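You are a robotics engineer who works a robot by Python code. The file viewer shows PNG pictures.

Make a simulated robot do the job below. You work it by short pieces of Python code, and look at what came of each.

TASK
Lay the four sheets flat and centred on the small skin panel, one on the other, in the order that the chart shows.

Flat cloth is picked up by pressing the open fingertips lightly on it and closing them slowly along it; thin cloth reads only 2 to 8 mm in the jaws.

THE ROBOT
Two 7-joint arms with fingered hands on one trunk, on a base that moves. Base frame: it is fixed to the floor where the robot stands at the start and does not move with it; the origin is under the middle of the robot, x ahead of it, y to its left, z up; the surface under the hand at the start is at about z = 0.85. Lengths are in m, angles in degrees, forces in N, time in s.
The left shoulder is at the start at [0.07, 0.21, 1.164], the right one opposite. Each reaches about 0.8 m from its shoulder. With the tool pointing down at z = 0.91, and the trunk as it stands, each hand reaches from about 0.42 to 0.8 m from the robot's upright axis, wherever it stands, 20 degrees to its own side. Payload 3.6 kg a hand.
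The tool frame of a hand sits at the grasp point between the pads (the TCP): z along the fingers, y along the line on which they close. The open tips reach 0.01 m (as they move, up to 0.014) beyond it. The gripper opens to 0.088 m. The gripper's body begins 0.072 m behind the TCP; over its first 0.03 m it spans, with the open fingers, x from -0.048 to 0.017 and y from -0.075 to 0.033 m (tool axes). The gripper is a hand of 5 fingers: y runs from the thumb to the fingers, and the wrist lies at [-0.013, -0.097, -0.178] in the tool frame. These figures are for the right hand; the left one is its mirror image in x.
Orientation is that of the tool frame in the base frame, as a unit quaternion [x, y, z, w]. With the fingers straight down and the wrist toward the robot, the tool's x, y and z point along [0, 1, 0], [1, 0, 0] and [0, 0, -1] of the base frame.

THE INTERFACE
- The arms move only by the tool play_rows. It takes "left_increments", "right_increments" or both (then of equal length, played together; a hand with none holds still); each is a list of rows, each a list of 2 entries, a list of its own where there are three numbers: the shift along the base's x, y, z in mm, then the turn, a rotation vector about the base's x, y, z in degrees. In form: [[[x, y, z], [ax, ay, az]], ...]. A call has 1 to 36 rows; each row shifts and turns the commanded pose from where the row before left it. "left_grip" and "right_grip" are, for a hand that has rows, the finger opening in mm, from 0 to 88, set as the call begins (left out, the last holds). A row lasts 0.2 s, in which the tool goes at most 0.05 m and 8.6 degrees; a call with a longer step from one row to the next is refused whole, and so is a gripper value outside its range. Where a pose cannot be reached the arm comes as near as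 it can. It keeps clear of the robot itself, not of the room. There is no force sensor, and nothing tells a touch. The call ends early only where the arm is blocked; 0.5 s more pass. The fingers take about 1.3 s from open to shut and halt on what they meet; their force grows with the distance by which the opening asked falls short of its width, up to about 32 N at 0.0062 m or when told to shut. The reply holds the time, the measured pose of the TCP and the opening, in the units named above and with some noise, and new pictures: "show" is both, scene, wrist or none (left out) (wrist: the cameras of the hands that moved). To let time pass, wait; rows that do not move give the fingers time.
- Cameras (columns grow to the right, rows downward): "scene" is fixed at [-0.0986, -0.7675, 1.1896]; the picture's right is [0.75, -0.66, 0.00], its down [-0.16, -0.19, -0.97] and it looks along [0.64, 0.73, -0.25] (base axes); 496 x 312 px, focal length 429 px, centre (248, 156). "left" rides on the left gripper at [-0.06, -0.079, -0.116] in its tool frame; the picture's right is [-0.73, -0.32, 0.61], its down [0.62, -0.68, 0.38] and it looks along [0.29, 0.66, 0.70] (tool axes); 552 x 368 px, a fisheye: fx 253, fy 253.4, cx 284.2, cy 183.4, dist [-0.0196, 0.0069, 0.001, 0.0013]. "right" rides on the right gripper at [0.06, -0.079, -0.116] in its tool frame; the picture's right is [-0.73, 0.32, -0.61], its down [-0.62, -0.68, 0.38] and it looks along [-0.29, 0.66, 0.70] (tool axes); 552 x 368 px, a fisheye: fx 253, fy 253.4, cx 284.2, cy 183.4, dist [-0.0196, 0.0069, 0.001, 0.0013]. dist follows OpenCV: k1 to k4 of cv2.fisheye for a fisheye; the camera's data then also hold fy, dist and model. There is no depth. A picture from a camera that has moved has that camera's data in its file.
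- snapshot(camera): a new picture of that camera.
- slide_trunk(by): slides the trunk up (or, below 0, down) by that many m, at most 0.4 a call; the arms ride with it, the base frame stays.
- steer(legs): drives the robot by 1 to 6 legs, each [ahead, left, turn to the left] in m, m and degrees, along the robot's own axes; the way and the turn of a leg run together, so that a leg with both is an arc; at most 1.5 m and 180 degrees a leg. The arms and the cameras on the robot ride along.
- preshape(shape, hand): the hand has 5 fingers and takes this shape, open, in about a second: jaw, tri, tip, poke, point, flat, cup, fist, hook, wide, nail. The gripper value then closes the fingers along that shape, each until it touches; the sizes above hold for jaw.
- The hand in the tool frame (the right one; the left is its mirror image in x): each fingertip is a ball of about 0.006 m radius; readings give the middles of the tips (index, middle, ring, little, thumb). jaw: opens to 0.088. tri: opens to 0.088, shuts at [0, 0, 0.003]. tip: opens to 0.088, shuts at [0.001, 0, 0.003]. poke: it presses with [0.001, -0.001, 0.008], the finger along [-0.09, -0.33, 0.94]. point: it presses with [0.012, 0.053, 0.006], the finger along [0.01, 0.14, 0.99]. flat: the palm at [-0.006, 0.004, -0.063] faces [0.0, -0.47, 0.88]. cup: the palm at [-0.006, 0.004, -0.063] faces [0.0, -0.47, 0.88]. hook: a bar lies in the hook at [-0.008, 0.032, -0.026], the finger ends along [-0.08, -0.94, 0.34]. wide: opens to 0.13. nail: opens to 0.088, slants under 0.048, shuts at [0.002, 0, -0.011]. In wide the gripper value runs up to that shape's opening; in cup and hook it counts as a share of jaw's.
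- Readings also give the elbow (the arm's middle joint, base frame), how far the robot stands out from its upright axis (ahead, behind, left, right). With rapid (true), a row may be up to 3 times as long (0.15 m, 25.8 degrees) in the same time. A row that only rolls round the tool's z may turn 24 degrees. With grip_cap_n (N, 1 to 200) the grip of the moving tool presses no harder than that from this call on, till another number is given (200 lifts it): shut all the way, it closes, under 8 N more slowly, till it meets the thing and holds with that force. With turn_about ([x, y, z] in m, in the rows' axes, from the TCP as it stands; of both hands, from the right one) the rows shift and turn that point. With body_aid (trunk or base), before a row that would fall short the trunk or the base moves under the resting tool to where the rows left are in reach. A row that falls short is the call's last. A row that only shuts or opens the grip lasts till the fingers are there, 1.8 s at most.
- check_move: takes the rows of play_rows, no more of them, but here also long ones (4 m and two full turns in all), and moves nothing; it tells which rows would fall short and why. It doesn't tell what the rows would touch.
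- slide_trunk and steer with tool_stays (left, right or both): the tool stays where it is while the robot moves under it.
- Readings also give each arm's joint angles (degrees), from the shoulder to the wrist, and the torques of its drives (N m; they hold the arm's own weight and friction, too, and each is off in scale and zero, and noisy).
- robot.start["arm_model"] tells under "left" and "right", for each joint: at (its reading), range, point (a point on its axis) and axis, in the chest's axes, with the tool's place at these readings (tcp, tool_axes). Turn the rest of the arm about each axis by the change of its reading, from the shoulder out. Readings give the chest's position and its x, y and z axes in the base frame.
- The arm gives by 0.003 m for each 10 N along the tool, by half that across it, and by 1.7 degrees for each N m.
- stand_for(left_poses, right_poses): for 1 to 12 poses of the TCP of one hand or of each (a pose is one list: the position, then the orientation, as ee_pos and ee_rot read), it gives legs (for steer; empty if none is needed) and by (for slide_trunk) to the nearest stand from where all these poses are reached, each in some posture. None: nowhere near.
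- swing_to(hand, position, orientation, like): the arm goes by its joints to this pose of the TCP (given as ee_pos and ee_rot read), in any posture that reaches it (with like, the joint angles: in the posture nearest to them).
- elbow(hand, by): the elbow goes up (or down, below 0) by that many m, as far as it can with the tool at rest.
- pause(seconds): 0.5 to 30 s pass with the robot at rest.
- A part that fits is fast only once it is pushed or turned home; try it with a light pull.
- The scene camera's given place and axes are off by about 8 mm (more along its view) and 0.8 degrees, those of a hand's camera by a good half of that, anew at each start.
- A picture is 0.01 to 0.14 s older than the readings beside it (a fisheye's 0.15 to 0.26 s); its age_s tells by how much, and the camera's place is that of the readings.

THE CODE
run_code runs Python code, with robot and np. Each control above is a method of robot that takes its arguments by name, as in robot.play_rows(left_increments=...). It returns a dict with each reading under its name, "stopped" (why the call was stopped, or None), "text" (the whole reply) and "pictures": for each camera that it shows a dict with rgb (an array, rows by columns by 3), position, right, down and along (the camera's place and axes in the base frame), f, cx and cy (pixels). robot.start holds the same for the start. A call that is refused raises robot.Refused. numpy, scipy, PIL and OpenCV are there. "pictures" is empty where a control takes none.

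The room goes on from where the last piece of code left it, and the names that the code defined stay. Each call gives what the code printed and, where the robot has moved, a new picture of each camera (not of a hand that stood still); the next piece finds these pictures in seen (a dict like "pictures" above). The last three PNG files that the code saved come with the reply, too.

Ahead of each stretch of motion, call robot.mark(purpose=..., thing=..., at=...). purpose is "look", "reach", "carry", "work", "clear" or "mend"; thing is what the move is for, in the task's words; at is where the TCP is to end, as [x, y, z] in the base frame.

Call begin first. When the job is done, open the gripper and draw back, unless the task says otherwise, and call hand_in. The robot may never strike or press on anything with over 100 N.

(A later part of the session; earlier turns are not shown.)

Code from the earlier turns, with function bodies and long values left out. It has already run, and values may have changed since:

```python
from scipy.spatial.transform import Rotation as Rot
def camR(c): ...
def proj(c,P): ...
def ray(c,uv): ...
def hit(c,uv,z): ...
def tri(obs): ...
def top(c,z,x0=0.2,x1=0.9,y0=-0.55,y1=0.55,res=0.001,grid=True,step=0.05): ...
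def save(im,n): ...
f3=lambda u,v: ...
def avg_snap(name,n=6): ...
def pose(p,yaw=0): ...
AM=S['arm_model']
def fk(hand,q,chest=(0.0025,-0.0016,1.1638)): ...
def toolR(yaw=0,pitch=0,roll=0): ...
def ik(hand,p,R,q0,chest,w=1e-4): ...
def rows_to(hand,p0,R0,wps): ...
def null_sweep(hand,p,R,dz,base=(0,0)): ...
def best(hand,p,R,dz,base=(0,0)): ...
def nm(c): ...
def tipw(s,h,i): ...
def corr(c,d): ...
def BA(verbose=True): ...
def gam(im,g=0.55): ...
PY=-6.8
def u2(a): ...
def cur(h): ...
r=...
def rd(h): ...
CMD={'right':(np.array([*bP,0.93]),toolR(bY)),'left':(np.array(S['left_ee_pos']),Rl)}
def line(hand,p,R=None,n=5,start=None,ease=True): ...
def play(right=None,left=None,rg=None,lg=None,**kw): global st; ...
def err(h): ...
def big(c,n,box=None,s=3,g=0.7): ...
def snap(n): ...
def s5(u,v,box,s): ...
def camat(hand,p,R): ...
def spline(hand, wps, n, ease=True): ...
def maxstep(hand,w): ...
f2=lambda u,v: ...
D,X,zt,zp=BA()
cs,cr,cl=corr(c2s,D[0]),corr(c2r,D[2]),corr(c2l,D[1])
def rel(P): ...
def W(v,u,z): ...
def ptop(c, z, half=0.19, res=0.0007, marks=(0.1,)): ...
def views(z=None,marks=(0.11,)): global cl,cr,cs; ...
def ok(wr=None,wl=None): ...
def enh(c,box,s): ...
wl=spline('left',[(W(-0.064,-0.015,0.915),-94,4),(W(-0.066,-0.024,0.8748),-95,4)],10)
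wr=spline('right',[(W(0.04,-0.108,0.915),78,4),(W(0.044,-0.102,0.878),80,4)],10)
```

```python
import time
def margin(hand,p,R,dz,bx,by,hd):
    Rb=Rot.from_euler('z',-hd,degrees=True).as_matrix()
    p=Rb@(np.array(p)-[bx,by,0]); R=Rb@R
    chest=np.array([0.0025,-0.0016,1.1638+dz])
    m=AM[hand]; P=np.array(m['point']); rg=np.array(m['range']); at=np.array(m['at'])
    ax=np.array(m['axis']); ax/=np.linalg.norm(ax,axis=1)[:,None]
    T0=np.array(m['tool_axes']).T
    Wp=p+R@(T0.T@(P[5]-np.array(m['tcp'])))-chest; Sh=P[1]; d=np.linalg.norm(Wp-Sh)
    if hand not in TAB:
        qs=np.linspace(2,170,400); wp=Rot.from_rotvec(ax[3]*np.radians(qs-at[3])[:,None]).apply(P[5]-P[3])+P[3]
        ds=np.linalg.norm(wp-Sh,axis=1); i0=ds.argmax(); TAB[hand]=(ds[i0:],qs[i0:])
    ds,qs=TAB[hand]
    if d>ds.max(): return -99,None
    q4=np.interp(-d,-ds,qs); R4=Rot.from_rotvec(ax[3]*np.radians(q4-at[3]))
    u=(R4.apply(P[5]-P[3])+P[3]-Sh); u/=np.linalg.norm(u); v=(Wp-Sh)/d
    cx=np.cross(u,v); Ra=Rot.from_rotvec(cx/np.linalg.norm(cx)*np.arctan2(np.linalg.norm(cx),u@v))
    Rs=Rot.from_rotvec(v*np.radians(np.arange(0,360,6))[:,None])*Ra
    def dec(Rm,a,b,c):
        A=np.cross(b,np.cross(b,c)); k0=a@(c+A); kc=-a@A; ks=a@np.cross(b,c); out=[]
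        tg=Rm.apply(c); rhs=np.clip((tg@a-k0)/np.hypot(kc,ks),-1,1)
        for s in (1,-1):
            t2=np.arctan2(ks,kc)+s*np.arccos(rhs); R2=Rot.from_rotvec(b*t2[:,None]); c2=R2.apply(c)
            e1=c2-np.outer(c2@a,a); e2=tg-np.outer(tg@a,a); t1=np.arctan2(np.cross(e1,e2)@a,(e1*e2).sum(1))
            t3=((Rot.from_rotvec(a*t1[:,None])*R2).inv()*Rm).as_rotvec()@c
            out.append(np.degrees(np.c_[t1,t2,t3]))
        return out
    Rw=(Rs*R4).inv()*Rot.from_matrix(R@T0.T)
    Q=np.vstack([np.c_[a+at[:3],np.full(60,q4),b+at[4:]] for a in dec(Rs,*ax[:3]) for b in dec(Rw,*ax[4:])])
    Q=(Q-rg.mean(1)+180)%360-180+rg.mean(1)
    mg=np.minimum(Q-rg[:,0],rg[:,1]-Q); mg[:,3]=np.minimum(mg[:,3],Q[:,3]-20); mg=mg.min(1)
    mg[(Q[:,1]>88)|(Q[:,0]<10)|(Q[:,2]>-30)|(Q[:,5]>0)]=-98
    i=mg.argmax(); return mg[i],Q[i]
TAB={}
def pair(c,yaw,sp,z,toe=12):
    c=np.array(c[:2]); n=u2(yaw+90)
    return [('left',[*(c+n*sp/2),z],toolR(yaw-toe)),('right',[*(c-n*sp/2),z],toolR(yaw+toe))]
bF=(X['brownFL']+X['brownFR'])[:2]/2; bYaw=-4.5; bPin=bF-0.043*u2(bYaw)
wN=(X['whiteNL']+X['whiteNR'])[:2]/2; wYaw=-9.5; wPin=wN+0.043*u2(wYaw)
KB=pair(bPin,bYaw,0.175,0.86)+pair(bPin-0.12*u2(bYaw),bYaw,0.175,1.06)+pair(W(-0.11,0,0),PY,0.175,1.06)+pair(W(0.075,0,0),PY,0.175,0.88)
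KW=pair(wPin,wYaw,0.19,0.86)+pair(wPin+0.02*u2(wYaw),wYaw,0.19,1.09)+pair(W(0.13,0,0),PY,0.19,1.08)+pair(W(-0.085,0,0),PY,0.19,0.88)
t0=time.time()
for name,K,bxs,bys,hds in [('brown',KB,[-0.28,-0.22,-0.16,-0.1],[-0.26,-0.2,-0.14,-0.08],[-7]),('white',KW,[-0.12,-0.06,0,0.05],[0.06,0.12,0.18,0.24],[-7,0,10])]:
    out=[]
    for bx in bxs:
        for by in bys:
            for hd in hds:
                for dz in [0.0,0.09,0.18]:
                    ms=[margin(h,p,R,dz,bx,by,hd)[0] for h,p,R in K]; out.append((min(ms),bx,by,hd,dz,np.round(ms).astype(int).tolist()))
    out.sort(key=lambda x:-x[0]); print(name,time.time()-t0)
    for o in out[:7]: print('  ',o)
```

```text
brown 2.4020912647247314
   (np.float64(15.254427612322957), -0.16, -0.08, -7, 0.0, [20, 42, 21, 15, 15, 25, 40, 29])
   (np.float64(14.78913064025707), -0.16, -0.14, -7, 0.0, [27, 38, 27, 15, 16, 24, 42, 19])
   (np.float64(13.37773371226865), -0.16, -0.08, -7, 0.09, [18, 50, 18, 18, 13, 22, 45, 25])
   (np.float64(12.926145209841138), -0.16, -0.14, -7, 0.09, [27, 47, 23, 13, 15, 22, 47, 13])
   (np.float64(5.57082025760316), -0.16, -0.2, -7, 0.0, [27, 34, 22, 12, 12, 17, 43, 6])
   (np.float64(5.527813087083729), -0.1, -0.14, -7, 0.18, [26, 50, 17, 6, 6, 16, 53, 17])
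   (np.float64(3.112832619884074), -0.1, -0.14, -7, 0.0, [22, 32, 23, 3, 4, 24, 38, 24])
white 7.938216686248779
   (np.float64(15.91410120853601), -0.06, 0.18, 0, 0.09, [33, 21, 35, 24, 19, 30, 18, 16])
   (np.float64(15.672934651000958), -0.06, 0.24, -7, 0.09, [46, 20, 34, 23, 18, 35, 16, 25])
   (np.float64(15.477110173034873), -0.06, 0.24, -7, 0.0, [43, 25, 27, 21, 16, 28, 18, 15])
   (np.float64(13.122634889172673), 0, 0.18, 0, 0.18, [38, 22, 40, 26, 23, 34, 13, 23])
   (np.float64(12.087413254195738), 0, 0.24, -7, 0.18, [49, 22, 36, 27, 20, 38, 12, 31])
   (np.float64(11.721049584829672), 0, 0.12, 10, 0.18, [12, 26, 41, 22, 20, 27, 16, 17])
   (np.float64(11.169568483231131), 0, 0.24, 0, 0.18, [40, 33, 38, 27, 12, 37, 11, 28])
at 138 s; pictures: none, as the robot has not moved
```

```python
def tand(c,yaw,sp,z,ly=-90,ry=90):
    c=np.array(c[:2]); n=u2(yaw)
    return [('left',[*(c+n*sp/2),z],toolR(yaw+ly)),('right',[*(c-n*sp/2),z],toolR(yaw+ry))]
bL=(X['brownFL']+X['brownNL'])[:2]/2; bPinL=bL-0.043*u2(bYaw+90)
KT=tand(bPinL,bYaw,0.175,0.86)+tand(bPinL+[0.04,0.0],bYaw,0.175,1.05)+tand(W(0,-0.12,0),PY,0.175,1.06)+tand(W(0,0.075,0),PY,0.175,0.88)
def search(name,K,bxs,bys,hds,dzs=(0.0,0.09,0.18)):
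    out=[]
    for bx in bxs:
        for by in bys:
            for hd in hds:
                for dz in dzs:
                    ms=[margin(h,p,R,dz,bx,by,hd)[0] for h,p,R in K]; out.append((round(float(min(ms)),1),bx,by,hd,dz,np.round(ms).astype(int).tolist()))
    out.sort(key=lambda x:-x[0]); print(name)
    for o in out[:5]: print('  ',o)
    for o in [o for o in out if o[4]==0.18][:3]: print('  .18',o)
search('tandem',KT,[-0.15,-0.1,-0.05,0],[-0.2,-0.15,-0.1,-0.05,0],[-20,-10,0])
for toe in (20,28):
    KB=pair(bPin,bYaw,0.175,0.86,toe)+pair(bPin-0.04*u2(bYaw),bYaw,0.175,1.05,toe)+pair(W(-0.10,0,0),PY,0.175,1.05,toe)+pair(W(0.075,0,0),PY,0.175,0.88,toe)
    KW=pair(wPin,wYaw,0.19,0.86,toe)+pair(wPin+0.02*u2(wYaw),wYaw,0.19,1.09,toe)+pair(W(0.13,0,0),PY,0.19,1.08,toe)+pair(W(-0.085,0,0),PY,0.19,0.88,toe)
    search(f'brownF toe{toe}',KB,[-0.2,-0.16,-0.12,-0.08],[-0.2,-0.16,-0.12,-0.08],[-15,-7,0])
    search(f'whiteN toe{toe}',KW,[-0.08,-0.04,0,0.03],[0.08,0.14,0.2,0.26],[-7,0,8])
```

```text
tandem
   (24.0, -0.05, 0, -20, 0.09, [27, 37, 31, 25, 34, 32, 37, 24])
   (22.8, 0, 0, -20, 0.18, [23, 42, 32, 24, 41, 23, 45, 26])
   (19.9, -0.05, 0, -20, 0.0, [32, 27, 29, 20, 28, 29, 32, 25])
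   (19.4, 0, 0, -20, 0.09, [30, 28, 34, 19, 37, 20, 42, 28])
   (18.6, -0.1, 0, -20, 0.0, [28, 32, 23, 19, 21, 26, 27, 20])
  .18 (22.8, 0, 0, -20, 0.18, [23, 42, 32, 24, 41, 23, 45, 26])
  .18 (17.7, 0, -0.05, -20, 0.18, [34, 39, 41, 19, 40, 24, 41, 18])
  .18 (14.6, -0.05, -0.1, -10, 0.18, [25, 38, 33, 19, 36, 28, 27, 15])
brownF toe20
   (23.3, -0.16, -0.16, 0, 0.09, [26, 49, 28, 26, 25, 23, 35, 25])
   (22.3, -0.16, -0.2, 0, 0.0, [33, 38, 31, 22, 24, 25, 43, 22])
   (22.1, -0.2, -0.16, 0, 0.0, [26, 41, 27, 27, 30, 27, 27, 22])
   (22.1, -0.16, -0.16, 0, 0.0, [27, 40, 29, 22, 24, 26, 43, 29])
   (21.4, -0.16, -0.12, 0, 0.0, [21, 42, 23, 22, 25, 26, 44, 35])
  .18 (20.3, -0.12, -0.16, 0, 0.18, [24, 54, 26, 22, 21, 20, 34, 24])
  .18 (15.4, -0.12, -0.12, 0, 0.18, [15, 60, 21, 25, 19, 19, 35, 31])
  .18 (14.3, -0.12, -0.2, 0, 0.18, [31, 50, 25, 19, 23, 19, 31, 14])
whiteN toe20
   (17.7, -0.04, 0.2, -7, 0.09, [48, 18, 33, 22, 28, 33, 18, 20])
   (17.2, 0, 0.2, 0, 0.18, [35, 28, 40, 28, 22, 38, 17, 26])
   (16.2, -0.04, 0.2, 0, 0.09, [39, 30, 36, 28, 19, 31, 18, 16])
   (15.9, -0.04, 0.26, -7, 0.09, [50, 29, 33, 30, 18, 35, 16, 26])
   (15.5, 0, 0.14, 0, 0.18, [30, 15, 42, 24, 30, 36, 16, 22])
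  .18 (17.2, 0, 0.2, 0, 0.18, [35, 28, 40, 28, 22, 38, 17, 26])
  .18 (15.5, 0, 0.14, 0, 0.18, [30, 15, 42, 24, 30, 36, 16, 22])
  .18 (15.1, 0.03, 0.14, 8, 0.18, [31, 30, 41, 25, 23, 24, 15, 17])
brownF toe28
   (26.4, -0.16, -0.16, 0, 0.09, [27, 53, 30, 28, 27, 26, 30, 26])
   (24.4, -0.16, -0.16, 0, 0.0, [30, 43, 30, 24, 26, 29, 42, 31])
   (23.9, -0.16, -0.2, 0, 0.0, [35, 40, 31, 25, 25, 28, 40, 24])
   (23.3, -0.16, -0.12, 0, 0.0, [23, 43, 25, 24, 27, 27, 43, 36])
   (21.8, -0.12, -0.16, 0, 0.18, [25, 58, 30, 24, 23, 22, 29, 25])
  .18 (21.8, -0.12, -0.16, 0, 0.18, [25, 58, 30, 24, 23, 22, 29, 25])
  .18 (16.9, -0.12, -0.12, 0, 0.18, [17, 62, 25, 28, 21, 22, 31, 33])
  .18 (16.2, -0.12, -0.12, -7, 0.18, [27, 56, 27, 32, 16, 24, 41, 19])
whiteN toe28
   (21.4, 0, 0.2, 0, 0.18, [31, 30, 42, 33, 23, 40, 21, 28])
   (19.6, -0.04, 0.2, -7, 0.09, [44, 20, 35, 24, 30, 34, 21, 22])
   (19.2, -0.04, 0.26, -7, 0.09, [47, 30, 34, 32, 19, 34, 20, 29])
   (18.7, 0, 0.26, -7, 0.18, [43, 29, 39, 33, 22, 43, 19, 37])
   (18.3, -0.04, 0.2, 0, 0.09, [35, 32, 34, 32, 20, 32, 23, 18])
  .18 (21.4, 0, 0.2, 0, 0.18, [31, 30, 42, 33, 23, 40, 21, 28])
  .18 (18.7, 0, 0.26, -7, 0.18, [43, 29, 39, 33, 22, 43, 19, 37])
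  .18 (18.1, 0.03, 0.14, 8, 0.18, [25, 33, 41, 26, 25, 27, 20, 18])
at 138 s; pictures: none, as the robot has not moved
```

```python
nU=u2(bYaw+90); nV=u2(bYaw)
LP=bL-0.042*nU+0.086*nV; RP=bL-0.042*nU-0.089*nV; print(LP,RP)
def rot2(p,a): return Rot.from_euler('z',a,degrees=True).apply([p[0],p[1],0])[:2]
robot.mark(purpose='reach',thing='brown release cloth',at=[float(LP[0]),float(LP[1]),0.859])
lp,rp=rot2(LP,20),rot2(RP,20)
wl=spline('left',[(W(-0.066,-0.023,0.90),-95,3),([0.44,-0.035,0.945],-85,0),([*lp,0.95],bYaw-90+20,0)],14)
wr=spline('right',[(W(0.061,-0.099,0.903),82,3),([0.41,-0.20,0.945],95,0),([*rp,0.95],bYaw+90+20,0)],14)
print(np.round([np.linalg.norm(a[0]-b[0]) for a,b in zip(wr,wl)],3),maxstep('left',wl),maxstep('right',wr))
if ok(wr,wl):
    play(right=wr,left=wl); err('right'); err('left')
    b=views(0.868,(0.11,)); save(np.hstack(b),'z.png')
    st=robot.steer(legs=[[0,0,-20]]); print(st['text'])
    big(snap('scene'),'s.png',(130,160,280,230),10)
```

```text
[ 0.4129564  -0.28828196] [ 0.23849587 -0.27455162]
[0.147 0.148 0.147 0.143 0.14  0.147 0.161 0.168 0.166 0.164 0.163 0.165
 0.17  0.175] (np.float64(26.0), np.float64(2.9)) (np.float64(25.5), np.float64(3.5))
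every row is in reach
right t 141.9 cmd [ 0.318  -0.1764  0.95  ] err mm [-2.  -1.3 -0.4] rot [ 0.1  0.  -0.1] w 0.0389 tau [8.34, 2.0, 4.16, 1.93, 0.32, 0.14, 0.09]
   tips [[4.6, 25.3, 2.6], [-10.4, 25.3, 2.9], [-22.8, 25.4, -0.8], [-36.1, 27.3, -10.4], [0.2, -25.8, 1.9]] lowest z [np.float64(0.941), np.float64(0.9408), np.float64(0.9445), np.float64(0.9541), np.float64(0.9416)]
left t 141.9 cmd [ 0.4867 -0.1297  0.95  ] err mm [0.  2.8 0.2] rot [-0.2 -0.   0.1] w 0.0458 tau [18.7, -1.42, 3.46, 2.95, 0.04, 0.26, 0.07]
   tips [[-5.4, 29.0, 3.5], [9.7, 28.8, 3.6], [24.0, 28.7, 0.0], [35.0, 30.5, -10.2], [0.3, -29.2, 3.0]] lowest z [np.float64(0.9408), np.float64(0.9407), np.float64(0.9443), np.float64(0.9545), np.float64(0.9411)]
t: 143.5
left_ee_pos: [0.4143, -0.2863, 0.9508]
left_ee_rot: [0.999, -0.038, -0.001, 0.001]
left_gripper_width: 0.0458
left_shape: jaw
left_fingertips: [[-0.0054, 0.029, 0.0035], [0.0097, 0.0288, 0.0036], [0.024, 0.0287, 0.0], [0.035, 0.0305, -0.0102], [0.0003, -0.0292, 0.003]]
left_joint angles: [70.1, 7.2, -102.7, 74.0, 77.2, -33.5, -4.6]
left_joint torques: [17.51, -3.0, 3.47, 2.46, 0.04, 0.23, 0.08]
left_elbow: [0.4109, 0.086, 1.2333]
right_ee_pos: [0.2381, -0.2729, 0.9496]
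right_ee_rot: [0.041, 0.999, 0.001, 0.002]
right_gripper_width: 0.0389
right_shape: jaw
right_fingertips: [[0.0046, 0.0253, 0.0026], [-0.0104, 0.0253, 0.0029], [-0.0228, 0.0254, -0.0008], [-0.0361, 0.0273, -0.0104], [0.0002, -0.0258, 0.0019]]
right_joint angles: [69.7, 64.6, -110.3, 118.0, 101.1, -39.6, -69.2]
right_joint torques: [7.69, 2.84, 4.11, 2.46, 0.37, 0.11, 0.07]
right_elbow: [0.0389, -0.5195, 1.2812]
trunk travel left (down, up): [-0.88, 0.06]
robot x, y, heading: [0.0003, 0.001, -19.8]
stands out: [0.542, 0.267, 0.289, 0.548]
chest position: [0.004, -0.003, 1.3424]
chest axes: [[0.9399, -0.3414, -0.0031], [0.3414, 0.9399, 0.0006], [0.0027, -0.0016, 1.0]]
at 143 s; pictures: scene, right, left, z.png, s.png
```

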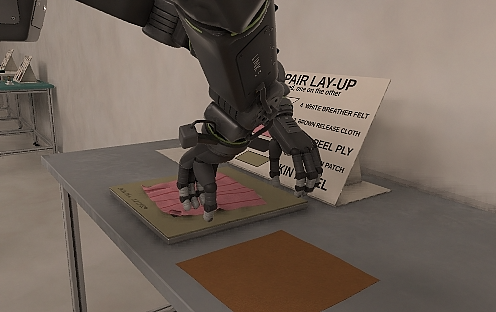

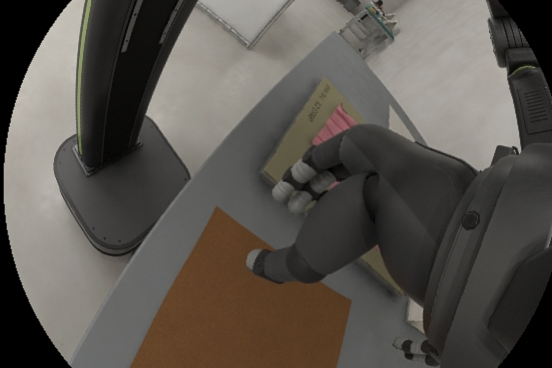

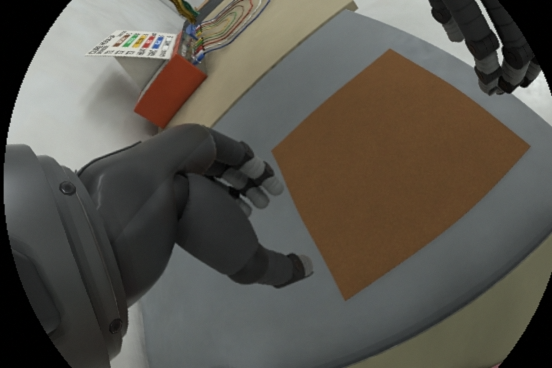

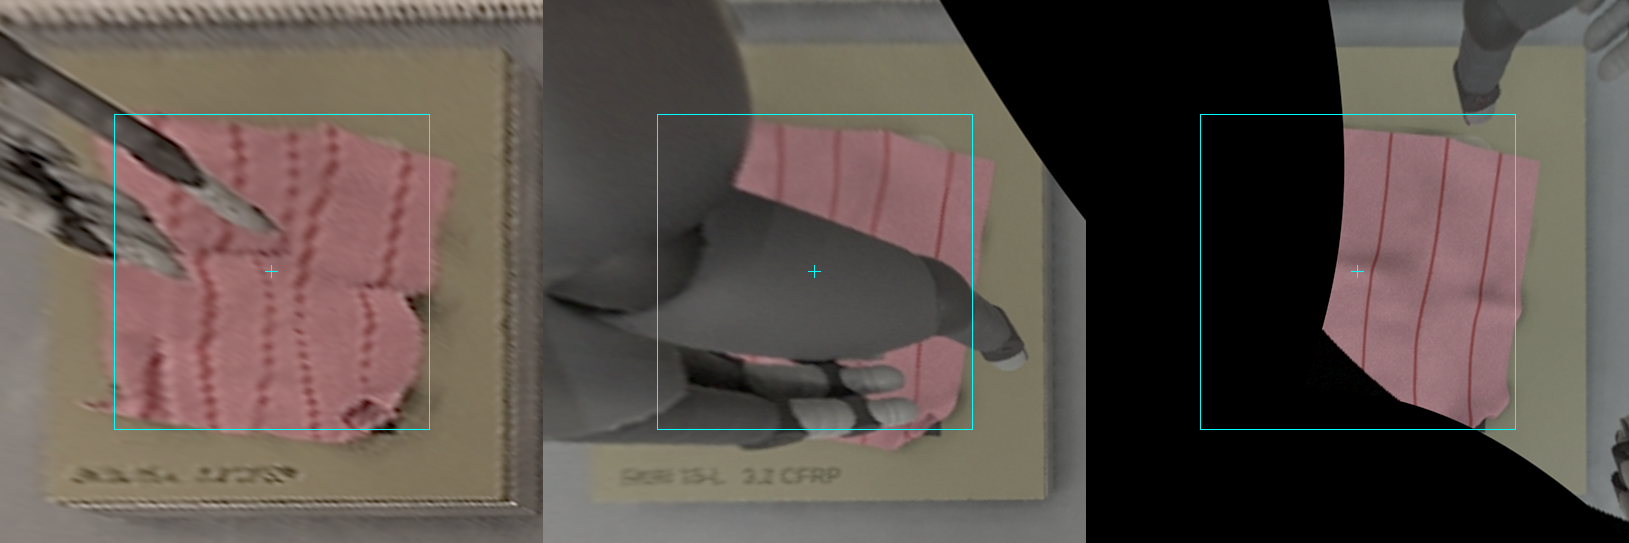

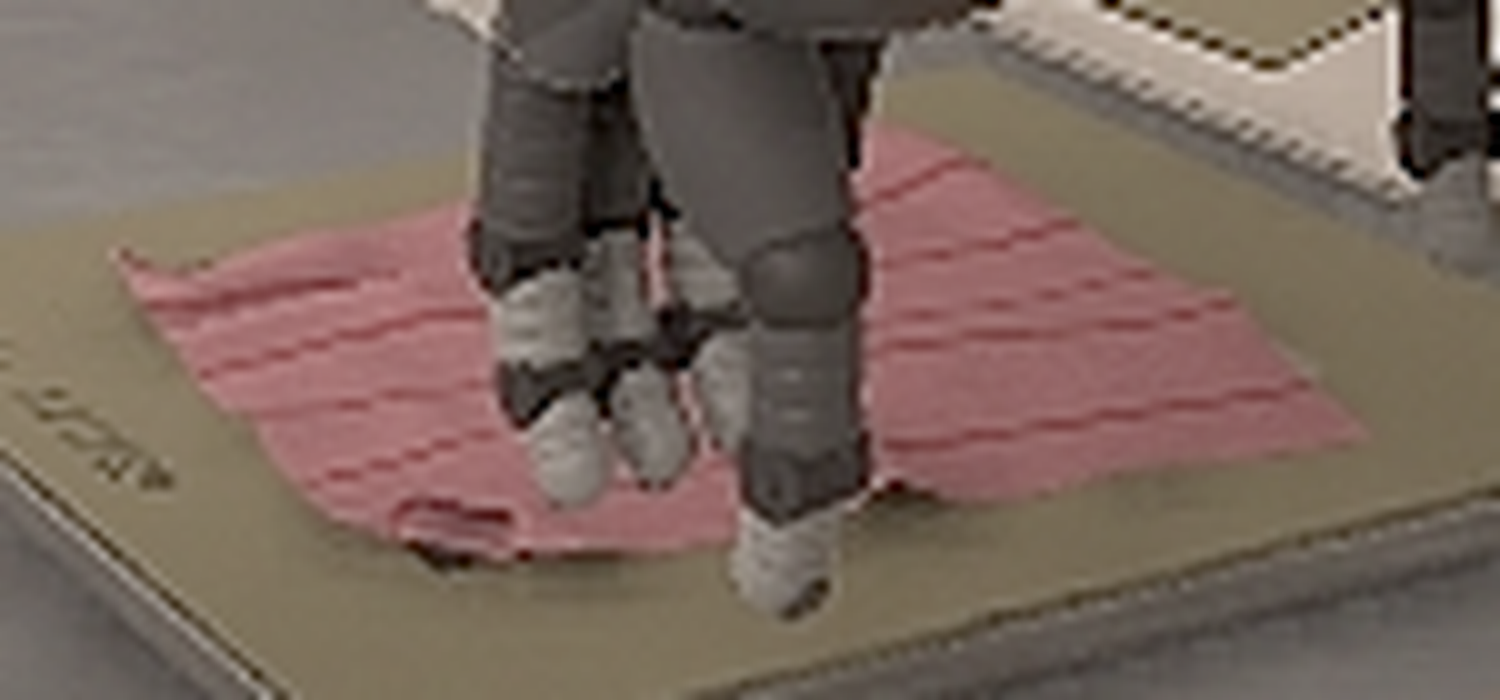

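```python
def rebase(b0,b1):
    Rz=Rot.from_euler('z',b1[2]-b0[2],degrees=True).as_matrix()
    for h in CMD:
        p,R=CMD[h]; CMD[h]=(Rz@(p-[b0[0],b0[1],0])+[b1[0],b1[1],0],Rz@R)
rebase([0.0006,-0.0004,0.4],st['robot x, y, heading']); err('left'); err('right')
cs,cr,cl=corr(snap('scene'),D[0]),corr(snap('right'),D[2]),corr(snap('left'),D[1])
print('L',[hit(cl,u,0.8515).round(4) for u in [(345.5,301),(531,146),(390,48),(271,150)]])
print('R',[hit(cr,u,0.8515).round(4) for u in [(216,206),(352,300)]])
print([X['brown'+k].round(4) for k in ['FL','NL','FR']])
def both(pl_,pr_,yl,yr,pit=0): return (pl_,yl,pit),(pr_,yr,pit)
wl=[(np.array([*LP,0.859]),toolR(bYaw-90)),(np.array([*(LP-0.04*nU),0.95]),toolR(bYaw-90)),(np.array([*(LP+[0.03,0]),1.06]),toolR(bYaw-90)),(np.array(W(0.086,-0.12,1.06)),toolR(PY-90)),(np.array(W(0.086,0.0,0.98)),toolR(PY-90)),(np.array(W(0.086,0.09,0.88)),toolR(PY-90))]
wr=[(np.array([*RP,0.859]),toolR(bYaw+90)),(np.array([*(RP-0.04*nU),0.95]),toolR(bYaw+90)),(np.array([*(RP+[0.03,0]),1.06]),toolR(bYaw+90)),(np.array(W(-0.089,-0.12,1.06)),toolR(PY+90)),(np.array(W(-0.089,0.0,0.98)),toolR(PY+90)),(np.array(W(-0.089,0.09,0.88)),toolR(PY+90))]
ok(wr,wl)
```

```text
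left t 143.5 cmd [ 0.4118 -0.2881  0.95  ] err mm [2.5 1.8 0.8] rot [-0.1  0.1  0.3] w 0.0458 tau [17.51, -3.0, 3.47, 2.46, 0.04, 0.23, 0.08]
   tips [[-5.4, 29.0, 3.5], [9.7, 28.8, 3.6], [24.0, 28.7, 0.0], [35.0, 30.5, -10.2], [0.3, -29.2, 3.0]] lowest z [np.float64(0.9414), np.float64(0.9412), np.float64(0.9448), np.float64(0.955), np.float64(0.9417)]
right t 143.5 cmd [ 0.2374 -0.2738  0.95  ] err mm [ 0.7  0.9 -0.4] rot [ 0.1 -0.2 -0. ] w 0.0389 tau [7.69, 2.84, 4.11, 2.46, 0.37, 0.11, 0.07]
   tips [[4.6, 25.3, 2.6], [-10.4, 25.3, 2.9], [-22.8, 25.4, -0.8], [-36.1, 27.3, -10.4], [0.2, -25.8, 1.9]] lowest z [np.float64(0.941), np.float64(0.9408), np.float64(0.9445), np.float64(0.9542), np.float64(0.9416)]
L [array([ 0.4407, -0.2487,  0.8515]), array([ 0.2249, -0.2317,  0.8515]), array([ 0.2078, -0.4478,  0.8515]), array([ 0.424 , -0.4657,  0.8515])]
R [array([ 0.2217, -0.2286,  0.8515]), array([ 0.4439, -0.2437,  0.8515])]
[array([ 0.4394, -0.2481,  0.8521]), array([ 0.2216, -0.2312,  0.8527]), array([ 0.422 , -0.4664,  0.8518])]
every row is in reach
at 143 s; pictures: scene
```

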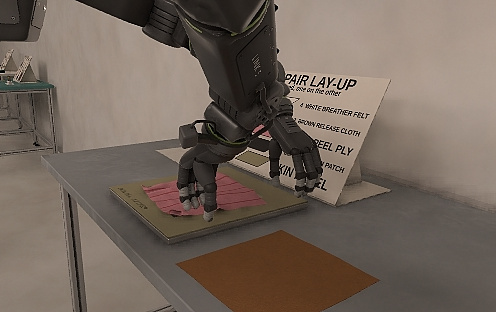

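```python
LP=np.array([0.4407,-0.2487])-0.052*nU-0.027*nV-[0.001,0.0015]; RP=np.array([0.2225,-0.2295])-0.051*nU+0.022*nV; print(LP,RP,np.linalg.norm(LP-RP))
wl=spline('left',[([*LP,0.875],bYaw-90,-0.5),([*LP,0.857],bYaw-90,-0.5)],9)
wr=spline('right',[([*RP,0.875],bYaw+90,-0.5),([*RP,0.8578],bYaw+90,-0.5)],9)
play(right=wr,left=wl,rg=70,lg=70); err('right'); err('left')
a=np.hstack([big(snap('left'),None,(150,20,552,368),2),big(snap('right'),None,(0,20,402,368),2)])
play(right=[CMD['right']]*4,left=[CMD['left']]*4,rg=0,lg=0,grip_cap_n=7.5); err('right'); err('left')
b=np.hstack([big(snap('left'),None,(150,20,552,368),2),big(snap('right'),None,(0,20,402,368),2)])
save(np.vstack([a,b]),'l.png'); big(snap('scene'),'s.png',(150,170,400,312),5)
```

```text
[ 0.40870336 -0.29992131] [ 0.24043077 -0.28206888] 0.1692169436726978
right t 145.7 cmd [ 0.2404 -0.2821  0.8578] err mm [1.9 0.6 2.4] rot [ 0.1 -0.4 -0.1] w 0.0699 tau [7.98, 2.7, 2.53, 1.5, 0.2, 0.01, 0.05]
   tips [[4.9, 41.1, 3.8], [-10.1, 40.6, 3.4], [-23.1, 40.9, -0.3], [-36.9, 42.2, -13.5], [0.3, -41.5, 2.3]] lowest z [np.float64(0.8508), np.float64(0.8513), np.float64(0.8551), np.float64(0.8684), np.float64(0.8515)]
left t 145.7 cmd [ 0.4087 -0.2999  0.857 ] err mm [1.8 2.4 2.6] rot [-0.3  0.2  0.3] w 0.069 tau [12.5, -2.94, 1.01, 2.04, 0.13, -0.31, -0.09]
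   tips [[-4.9, 41.4, 4.2], [10.4, 41.3, 3.3], [25.0, 40.9, -0.1], [35.2, 40.9, -11.6], [0.1, -41.1, 1.3]] lowest z [np.float64(0.85), np.float64(0.8508), np.float64(0.8542), np.float64(0.8657), np.float64(0.8517)]
right t 147.1 cmd [ 0.2404 -0.2821  0.8578] err mm [ 0.7 -1.2  3.4] rot [ 0.1 -0.3 -0.2] w 0.0403 tau [7.13, 2.8, 2.6, 1.6, 0.06, 0.0, 0.09]
   tips [[5.0, 24.2, 2.7], [-10.2, 22.5, 3.2], [-22.6, 22.3, -0.4], [-35.8, 14.4, -10.3], [-1.2, -31.1, 2.8]] lowest z [np.float64(0.8527), np.float64(0.8523), np.float64(0.856), np.float64(0.8658), np.float64(0.8521)]
left t 147.1 cmd [ 0.4087 -0.2999  0.857 ] err mm [1.8 2.6 3.1] rot [0.  0.1 0.3] w 0.0396 tau [13.0, -2.95, 0.61, 1.59, -0.1, -0.18, -0.05]
   tips [[-5.9, 20.5, 2.4], [9.0, 24.0, 3.5], [22.8, 20.2, 0.6], [36.0, 17.2, -9.8], [1.0, -30.4, 3.4]] lowest z [np.float64(0.8519), np.float64(0.8508), np.float64(0.8536), np.float64(0.864), np.float64(0.8505)]
at 149 s; pictures: scene, right, left, l.png, s.png
```

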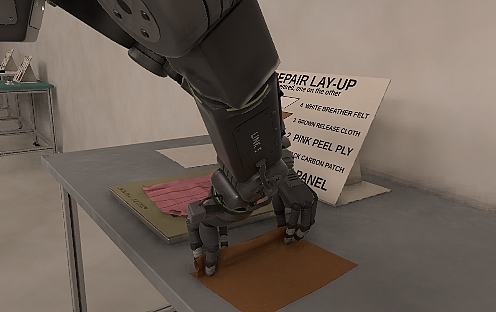

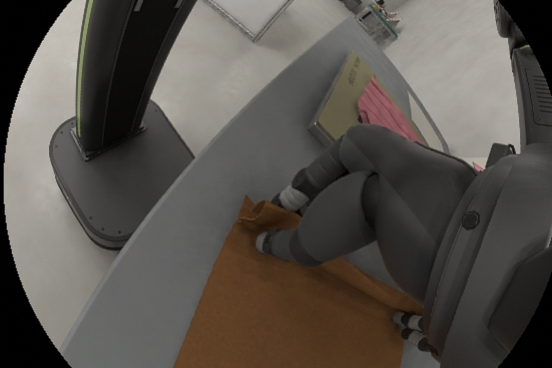

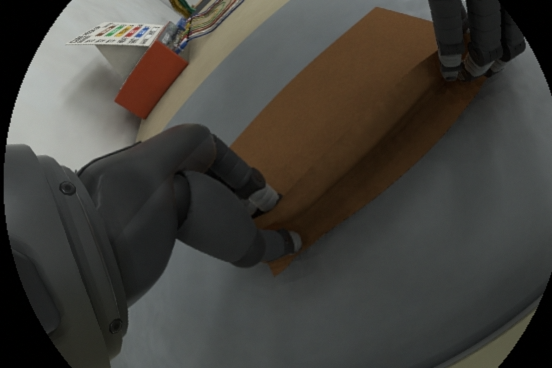

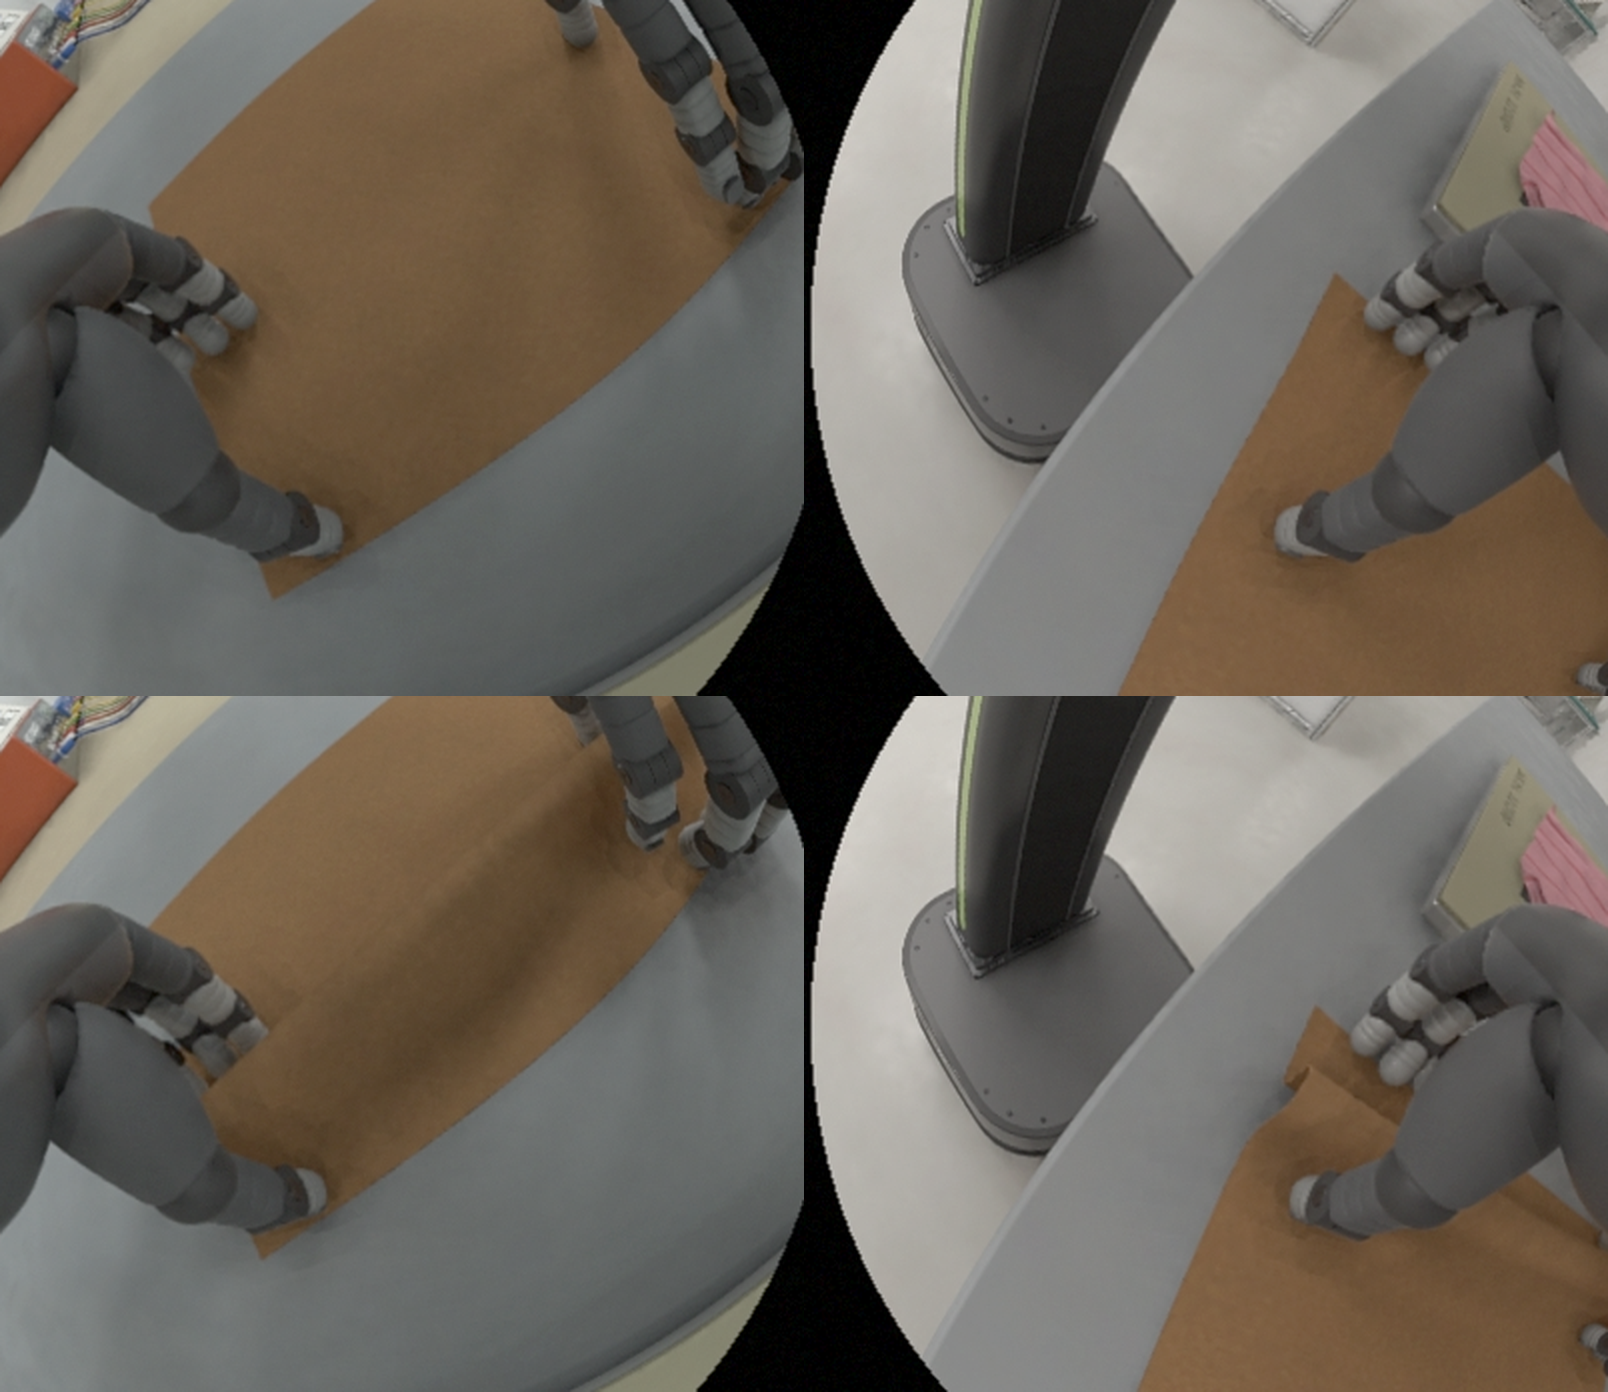

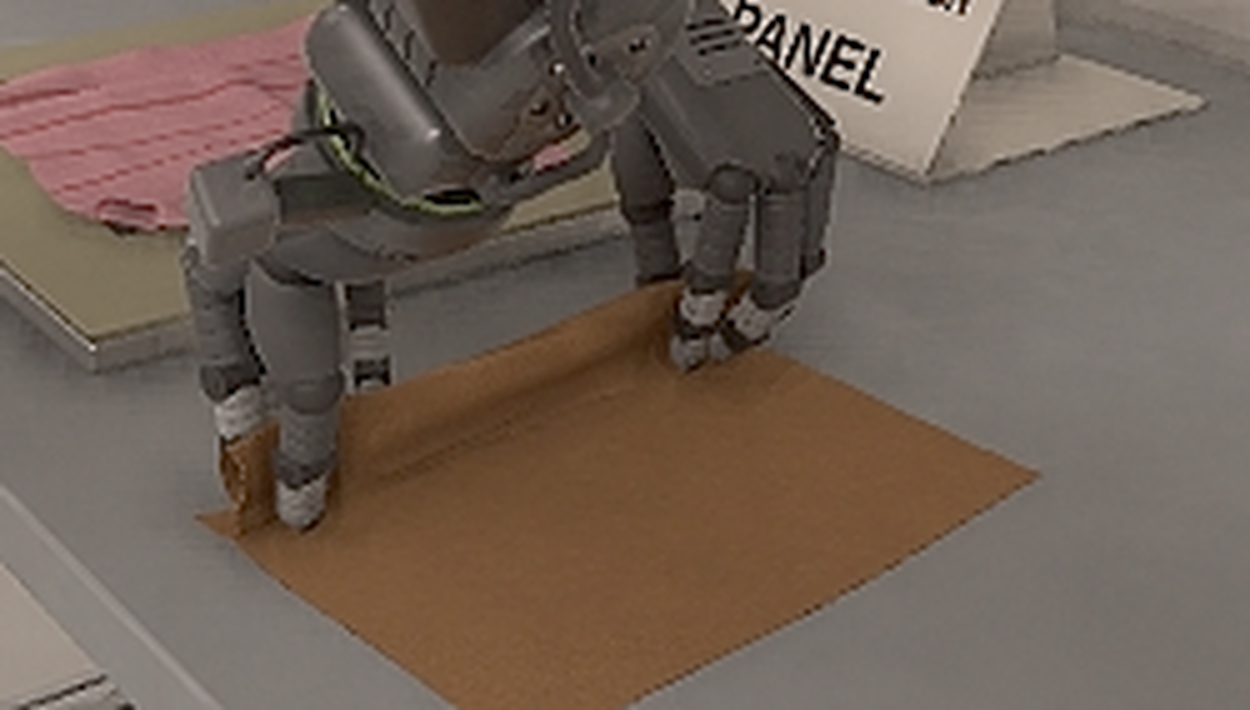

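```python
ims=views()
big(cs,'a.png',s=2); save(np.vstack([big(cr,None,s=2),big(cl,None,s=2)]),'b.png')
```

```text
at 152 s; pictures: a.png, b.png
```

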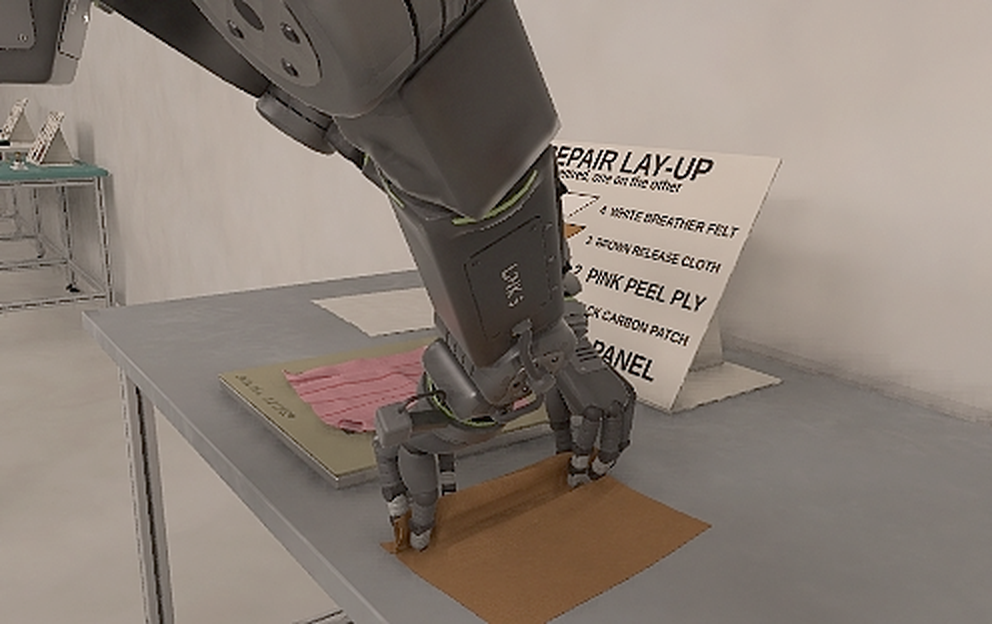

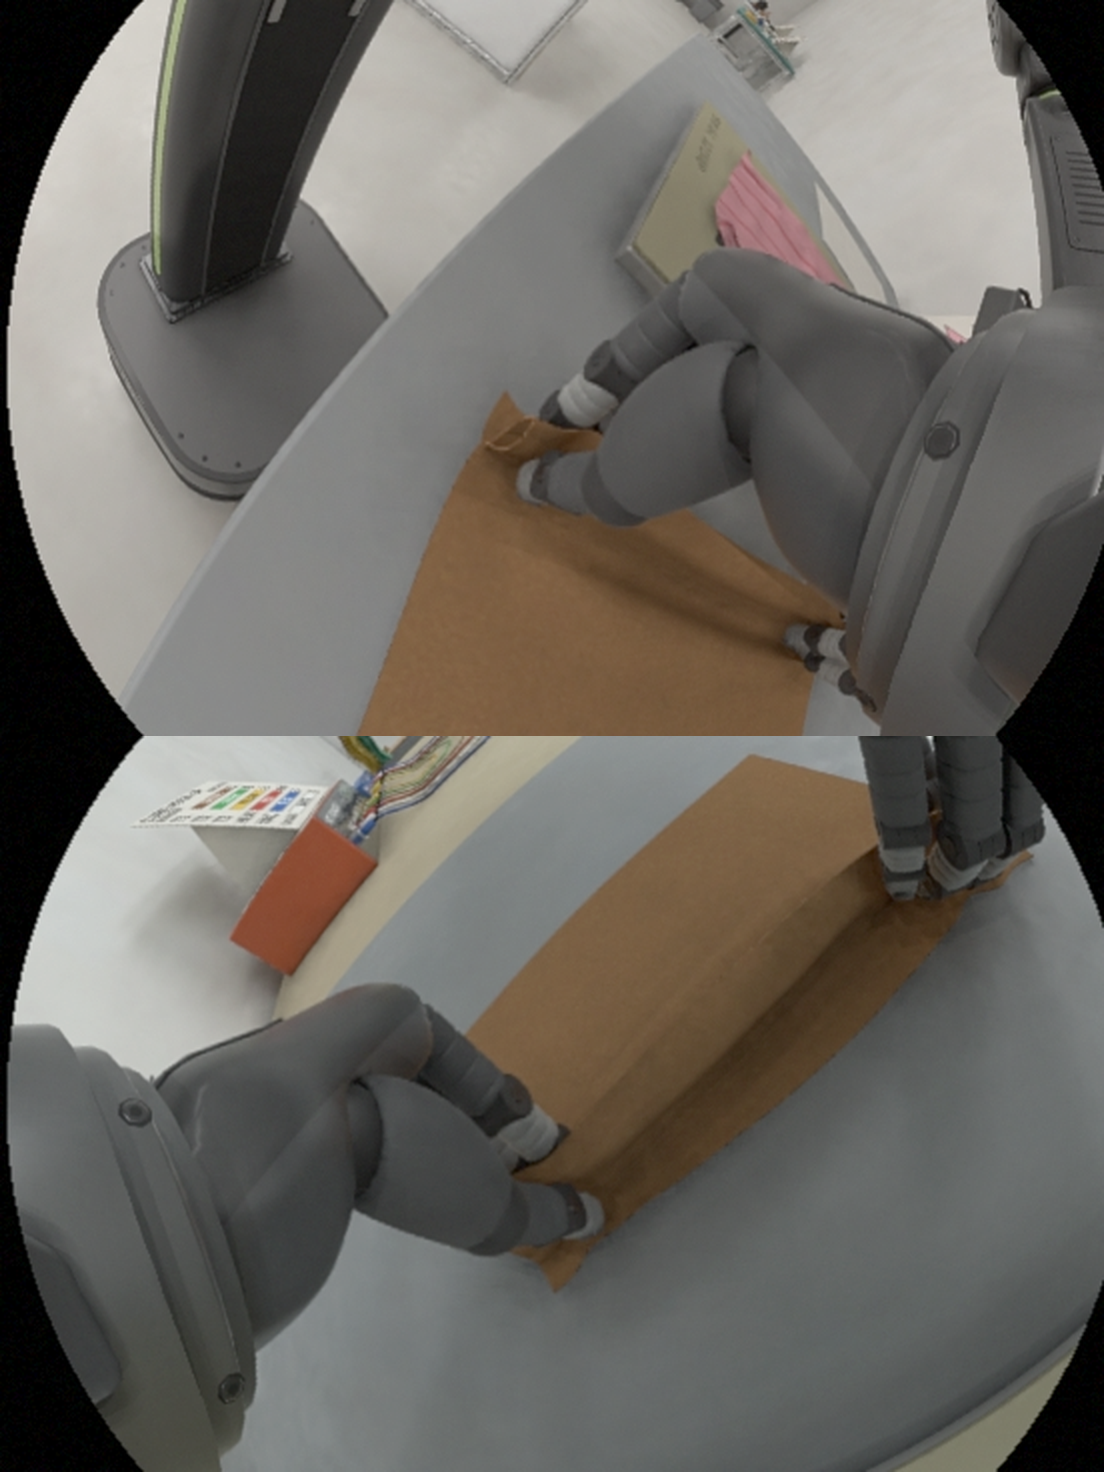

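```python
robot.mark(purpose='reach',thing='brown release cloth',at=[float(x) for x in CMD['right'][0]])
play(right=[CMD['right']]*4,left=[CMD['left']]*4,rg=0,lg=0,grip_cap_n=14)
err('right');err('left')
ims=views()
big(cs,'a.png',box=(150,190,400,312),s=4); save(np.vstack([big(cr,None,s=2),big(cl,None,s=2)]),'b.png')
```

```text
right t 152.8 cmd [ 0.2404 -0.2821  0.8578] err mm [ 0.9 -1.1  3.9] rot [-0.1 -0.7 -0.1] w 0.0001 tau [6.11, 2.82, 2.15, 1.23, 0.0, 0.0, 0.05]
   tips [[4.0, 1.3, 2.9], [-10.7, -0.7, 3.4], [-23.3, -2.0, -0.1], [-35.9, 0.6, -10.4], [-1.8, -9.4, 3.1]] lowest z [np.float64(0.8528), np.float64(0.8524), np.float64(0.8561), np.float64(0.8665), np.float64(0.8525)]
left t 152.8 cmd [ 0.4087 -0.2999  0.857 ] err mm [1.5 3.  4.9] rot [-0.2 -0.   0.3] w 0.0001 tau [10.92, -2.42, 0.28, 2.35, -0.02, -0.24, 0.01]
   tips [[-6.8, 0.1, 2.9], [6.5, -0.9, 3.6], [24.3, -1.9, 0.1], [35.4, 0.0, -9.9], [-1.1, -9.8, 3.3]] lowest z [np.float64(0.853), np.float64(0.8523), np.float64(0.8558), np.float64(0.8658), np.float64(0.8525)]
at 153 s; pictures: scene, a.png, b.png
```

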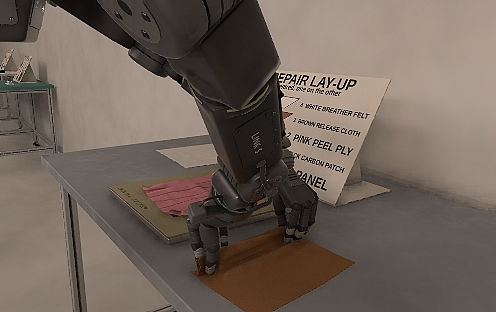

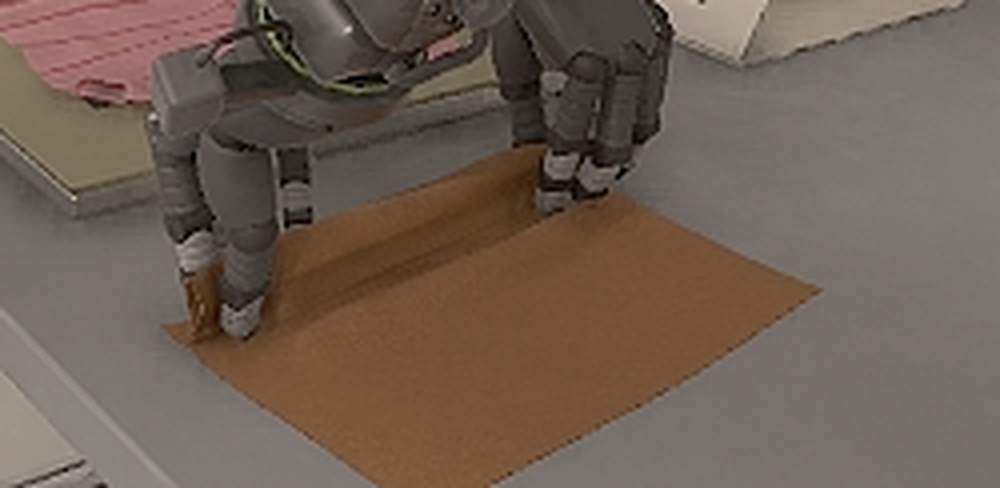

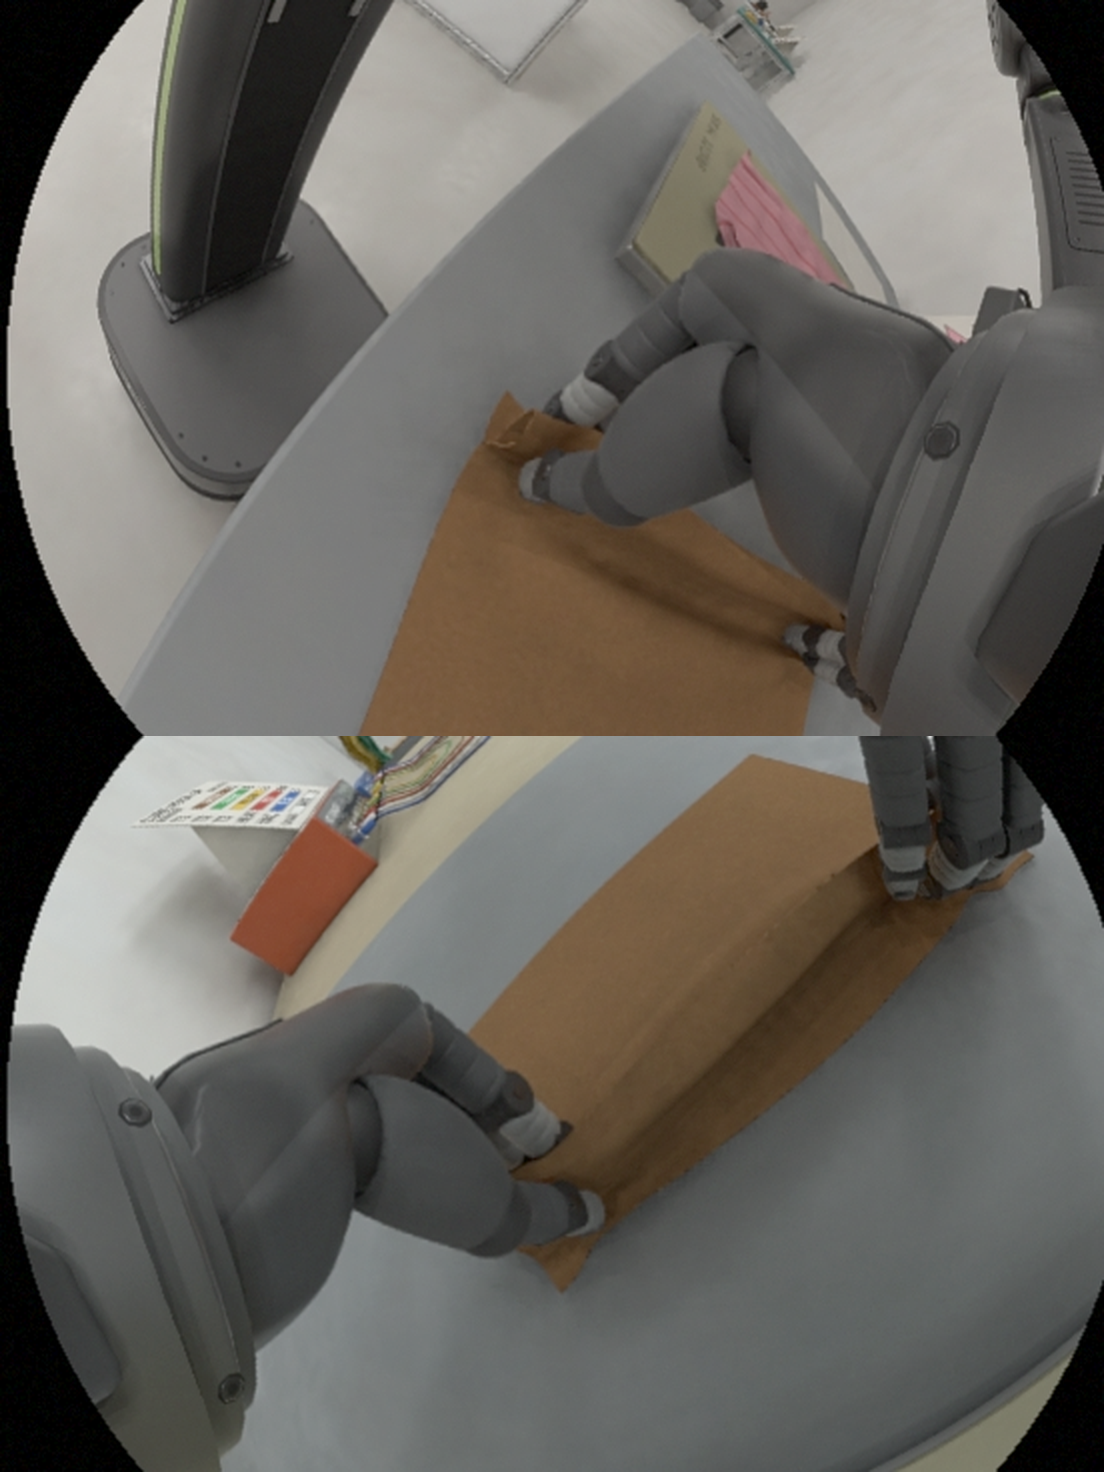

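```python
import time; time.sleep(0.6)
ims=views()
big(cs,'a.png',box=(150,190,400,312),s=4); save(np.vstack([big(cr,None,s=2),big(cl,None,s=2)]),'b.png')
r=robot.snapshot(camera='scene'); print(r['t'],r['left_gripper_width'],r['right_gripper_width'],r['left_fingertips'],r['right_fingertips'])
```

```text
Traceback (most recent call last):
  File "code69", line 4, in <module>
    r=robot.snapshot(camera='scene'); print(r['t'],r['left_gripper_width'],r['right_gripper_width'],r['left_fingertips'],r['right_fingertips'])
                                            ~^^^^^
KeyError: 't'
at 153 s; pictures: a.png, b.png
```

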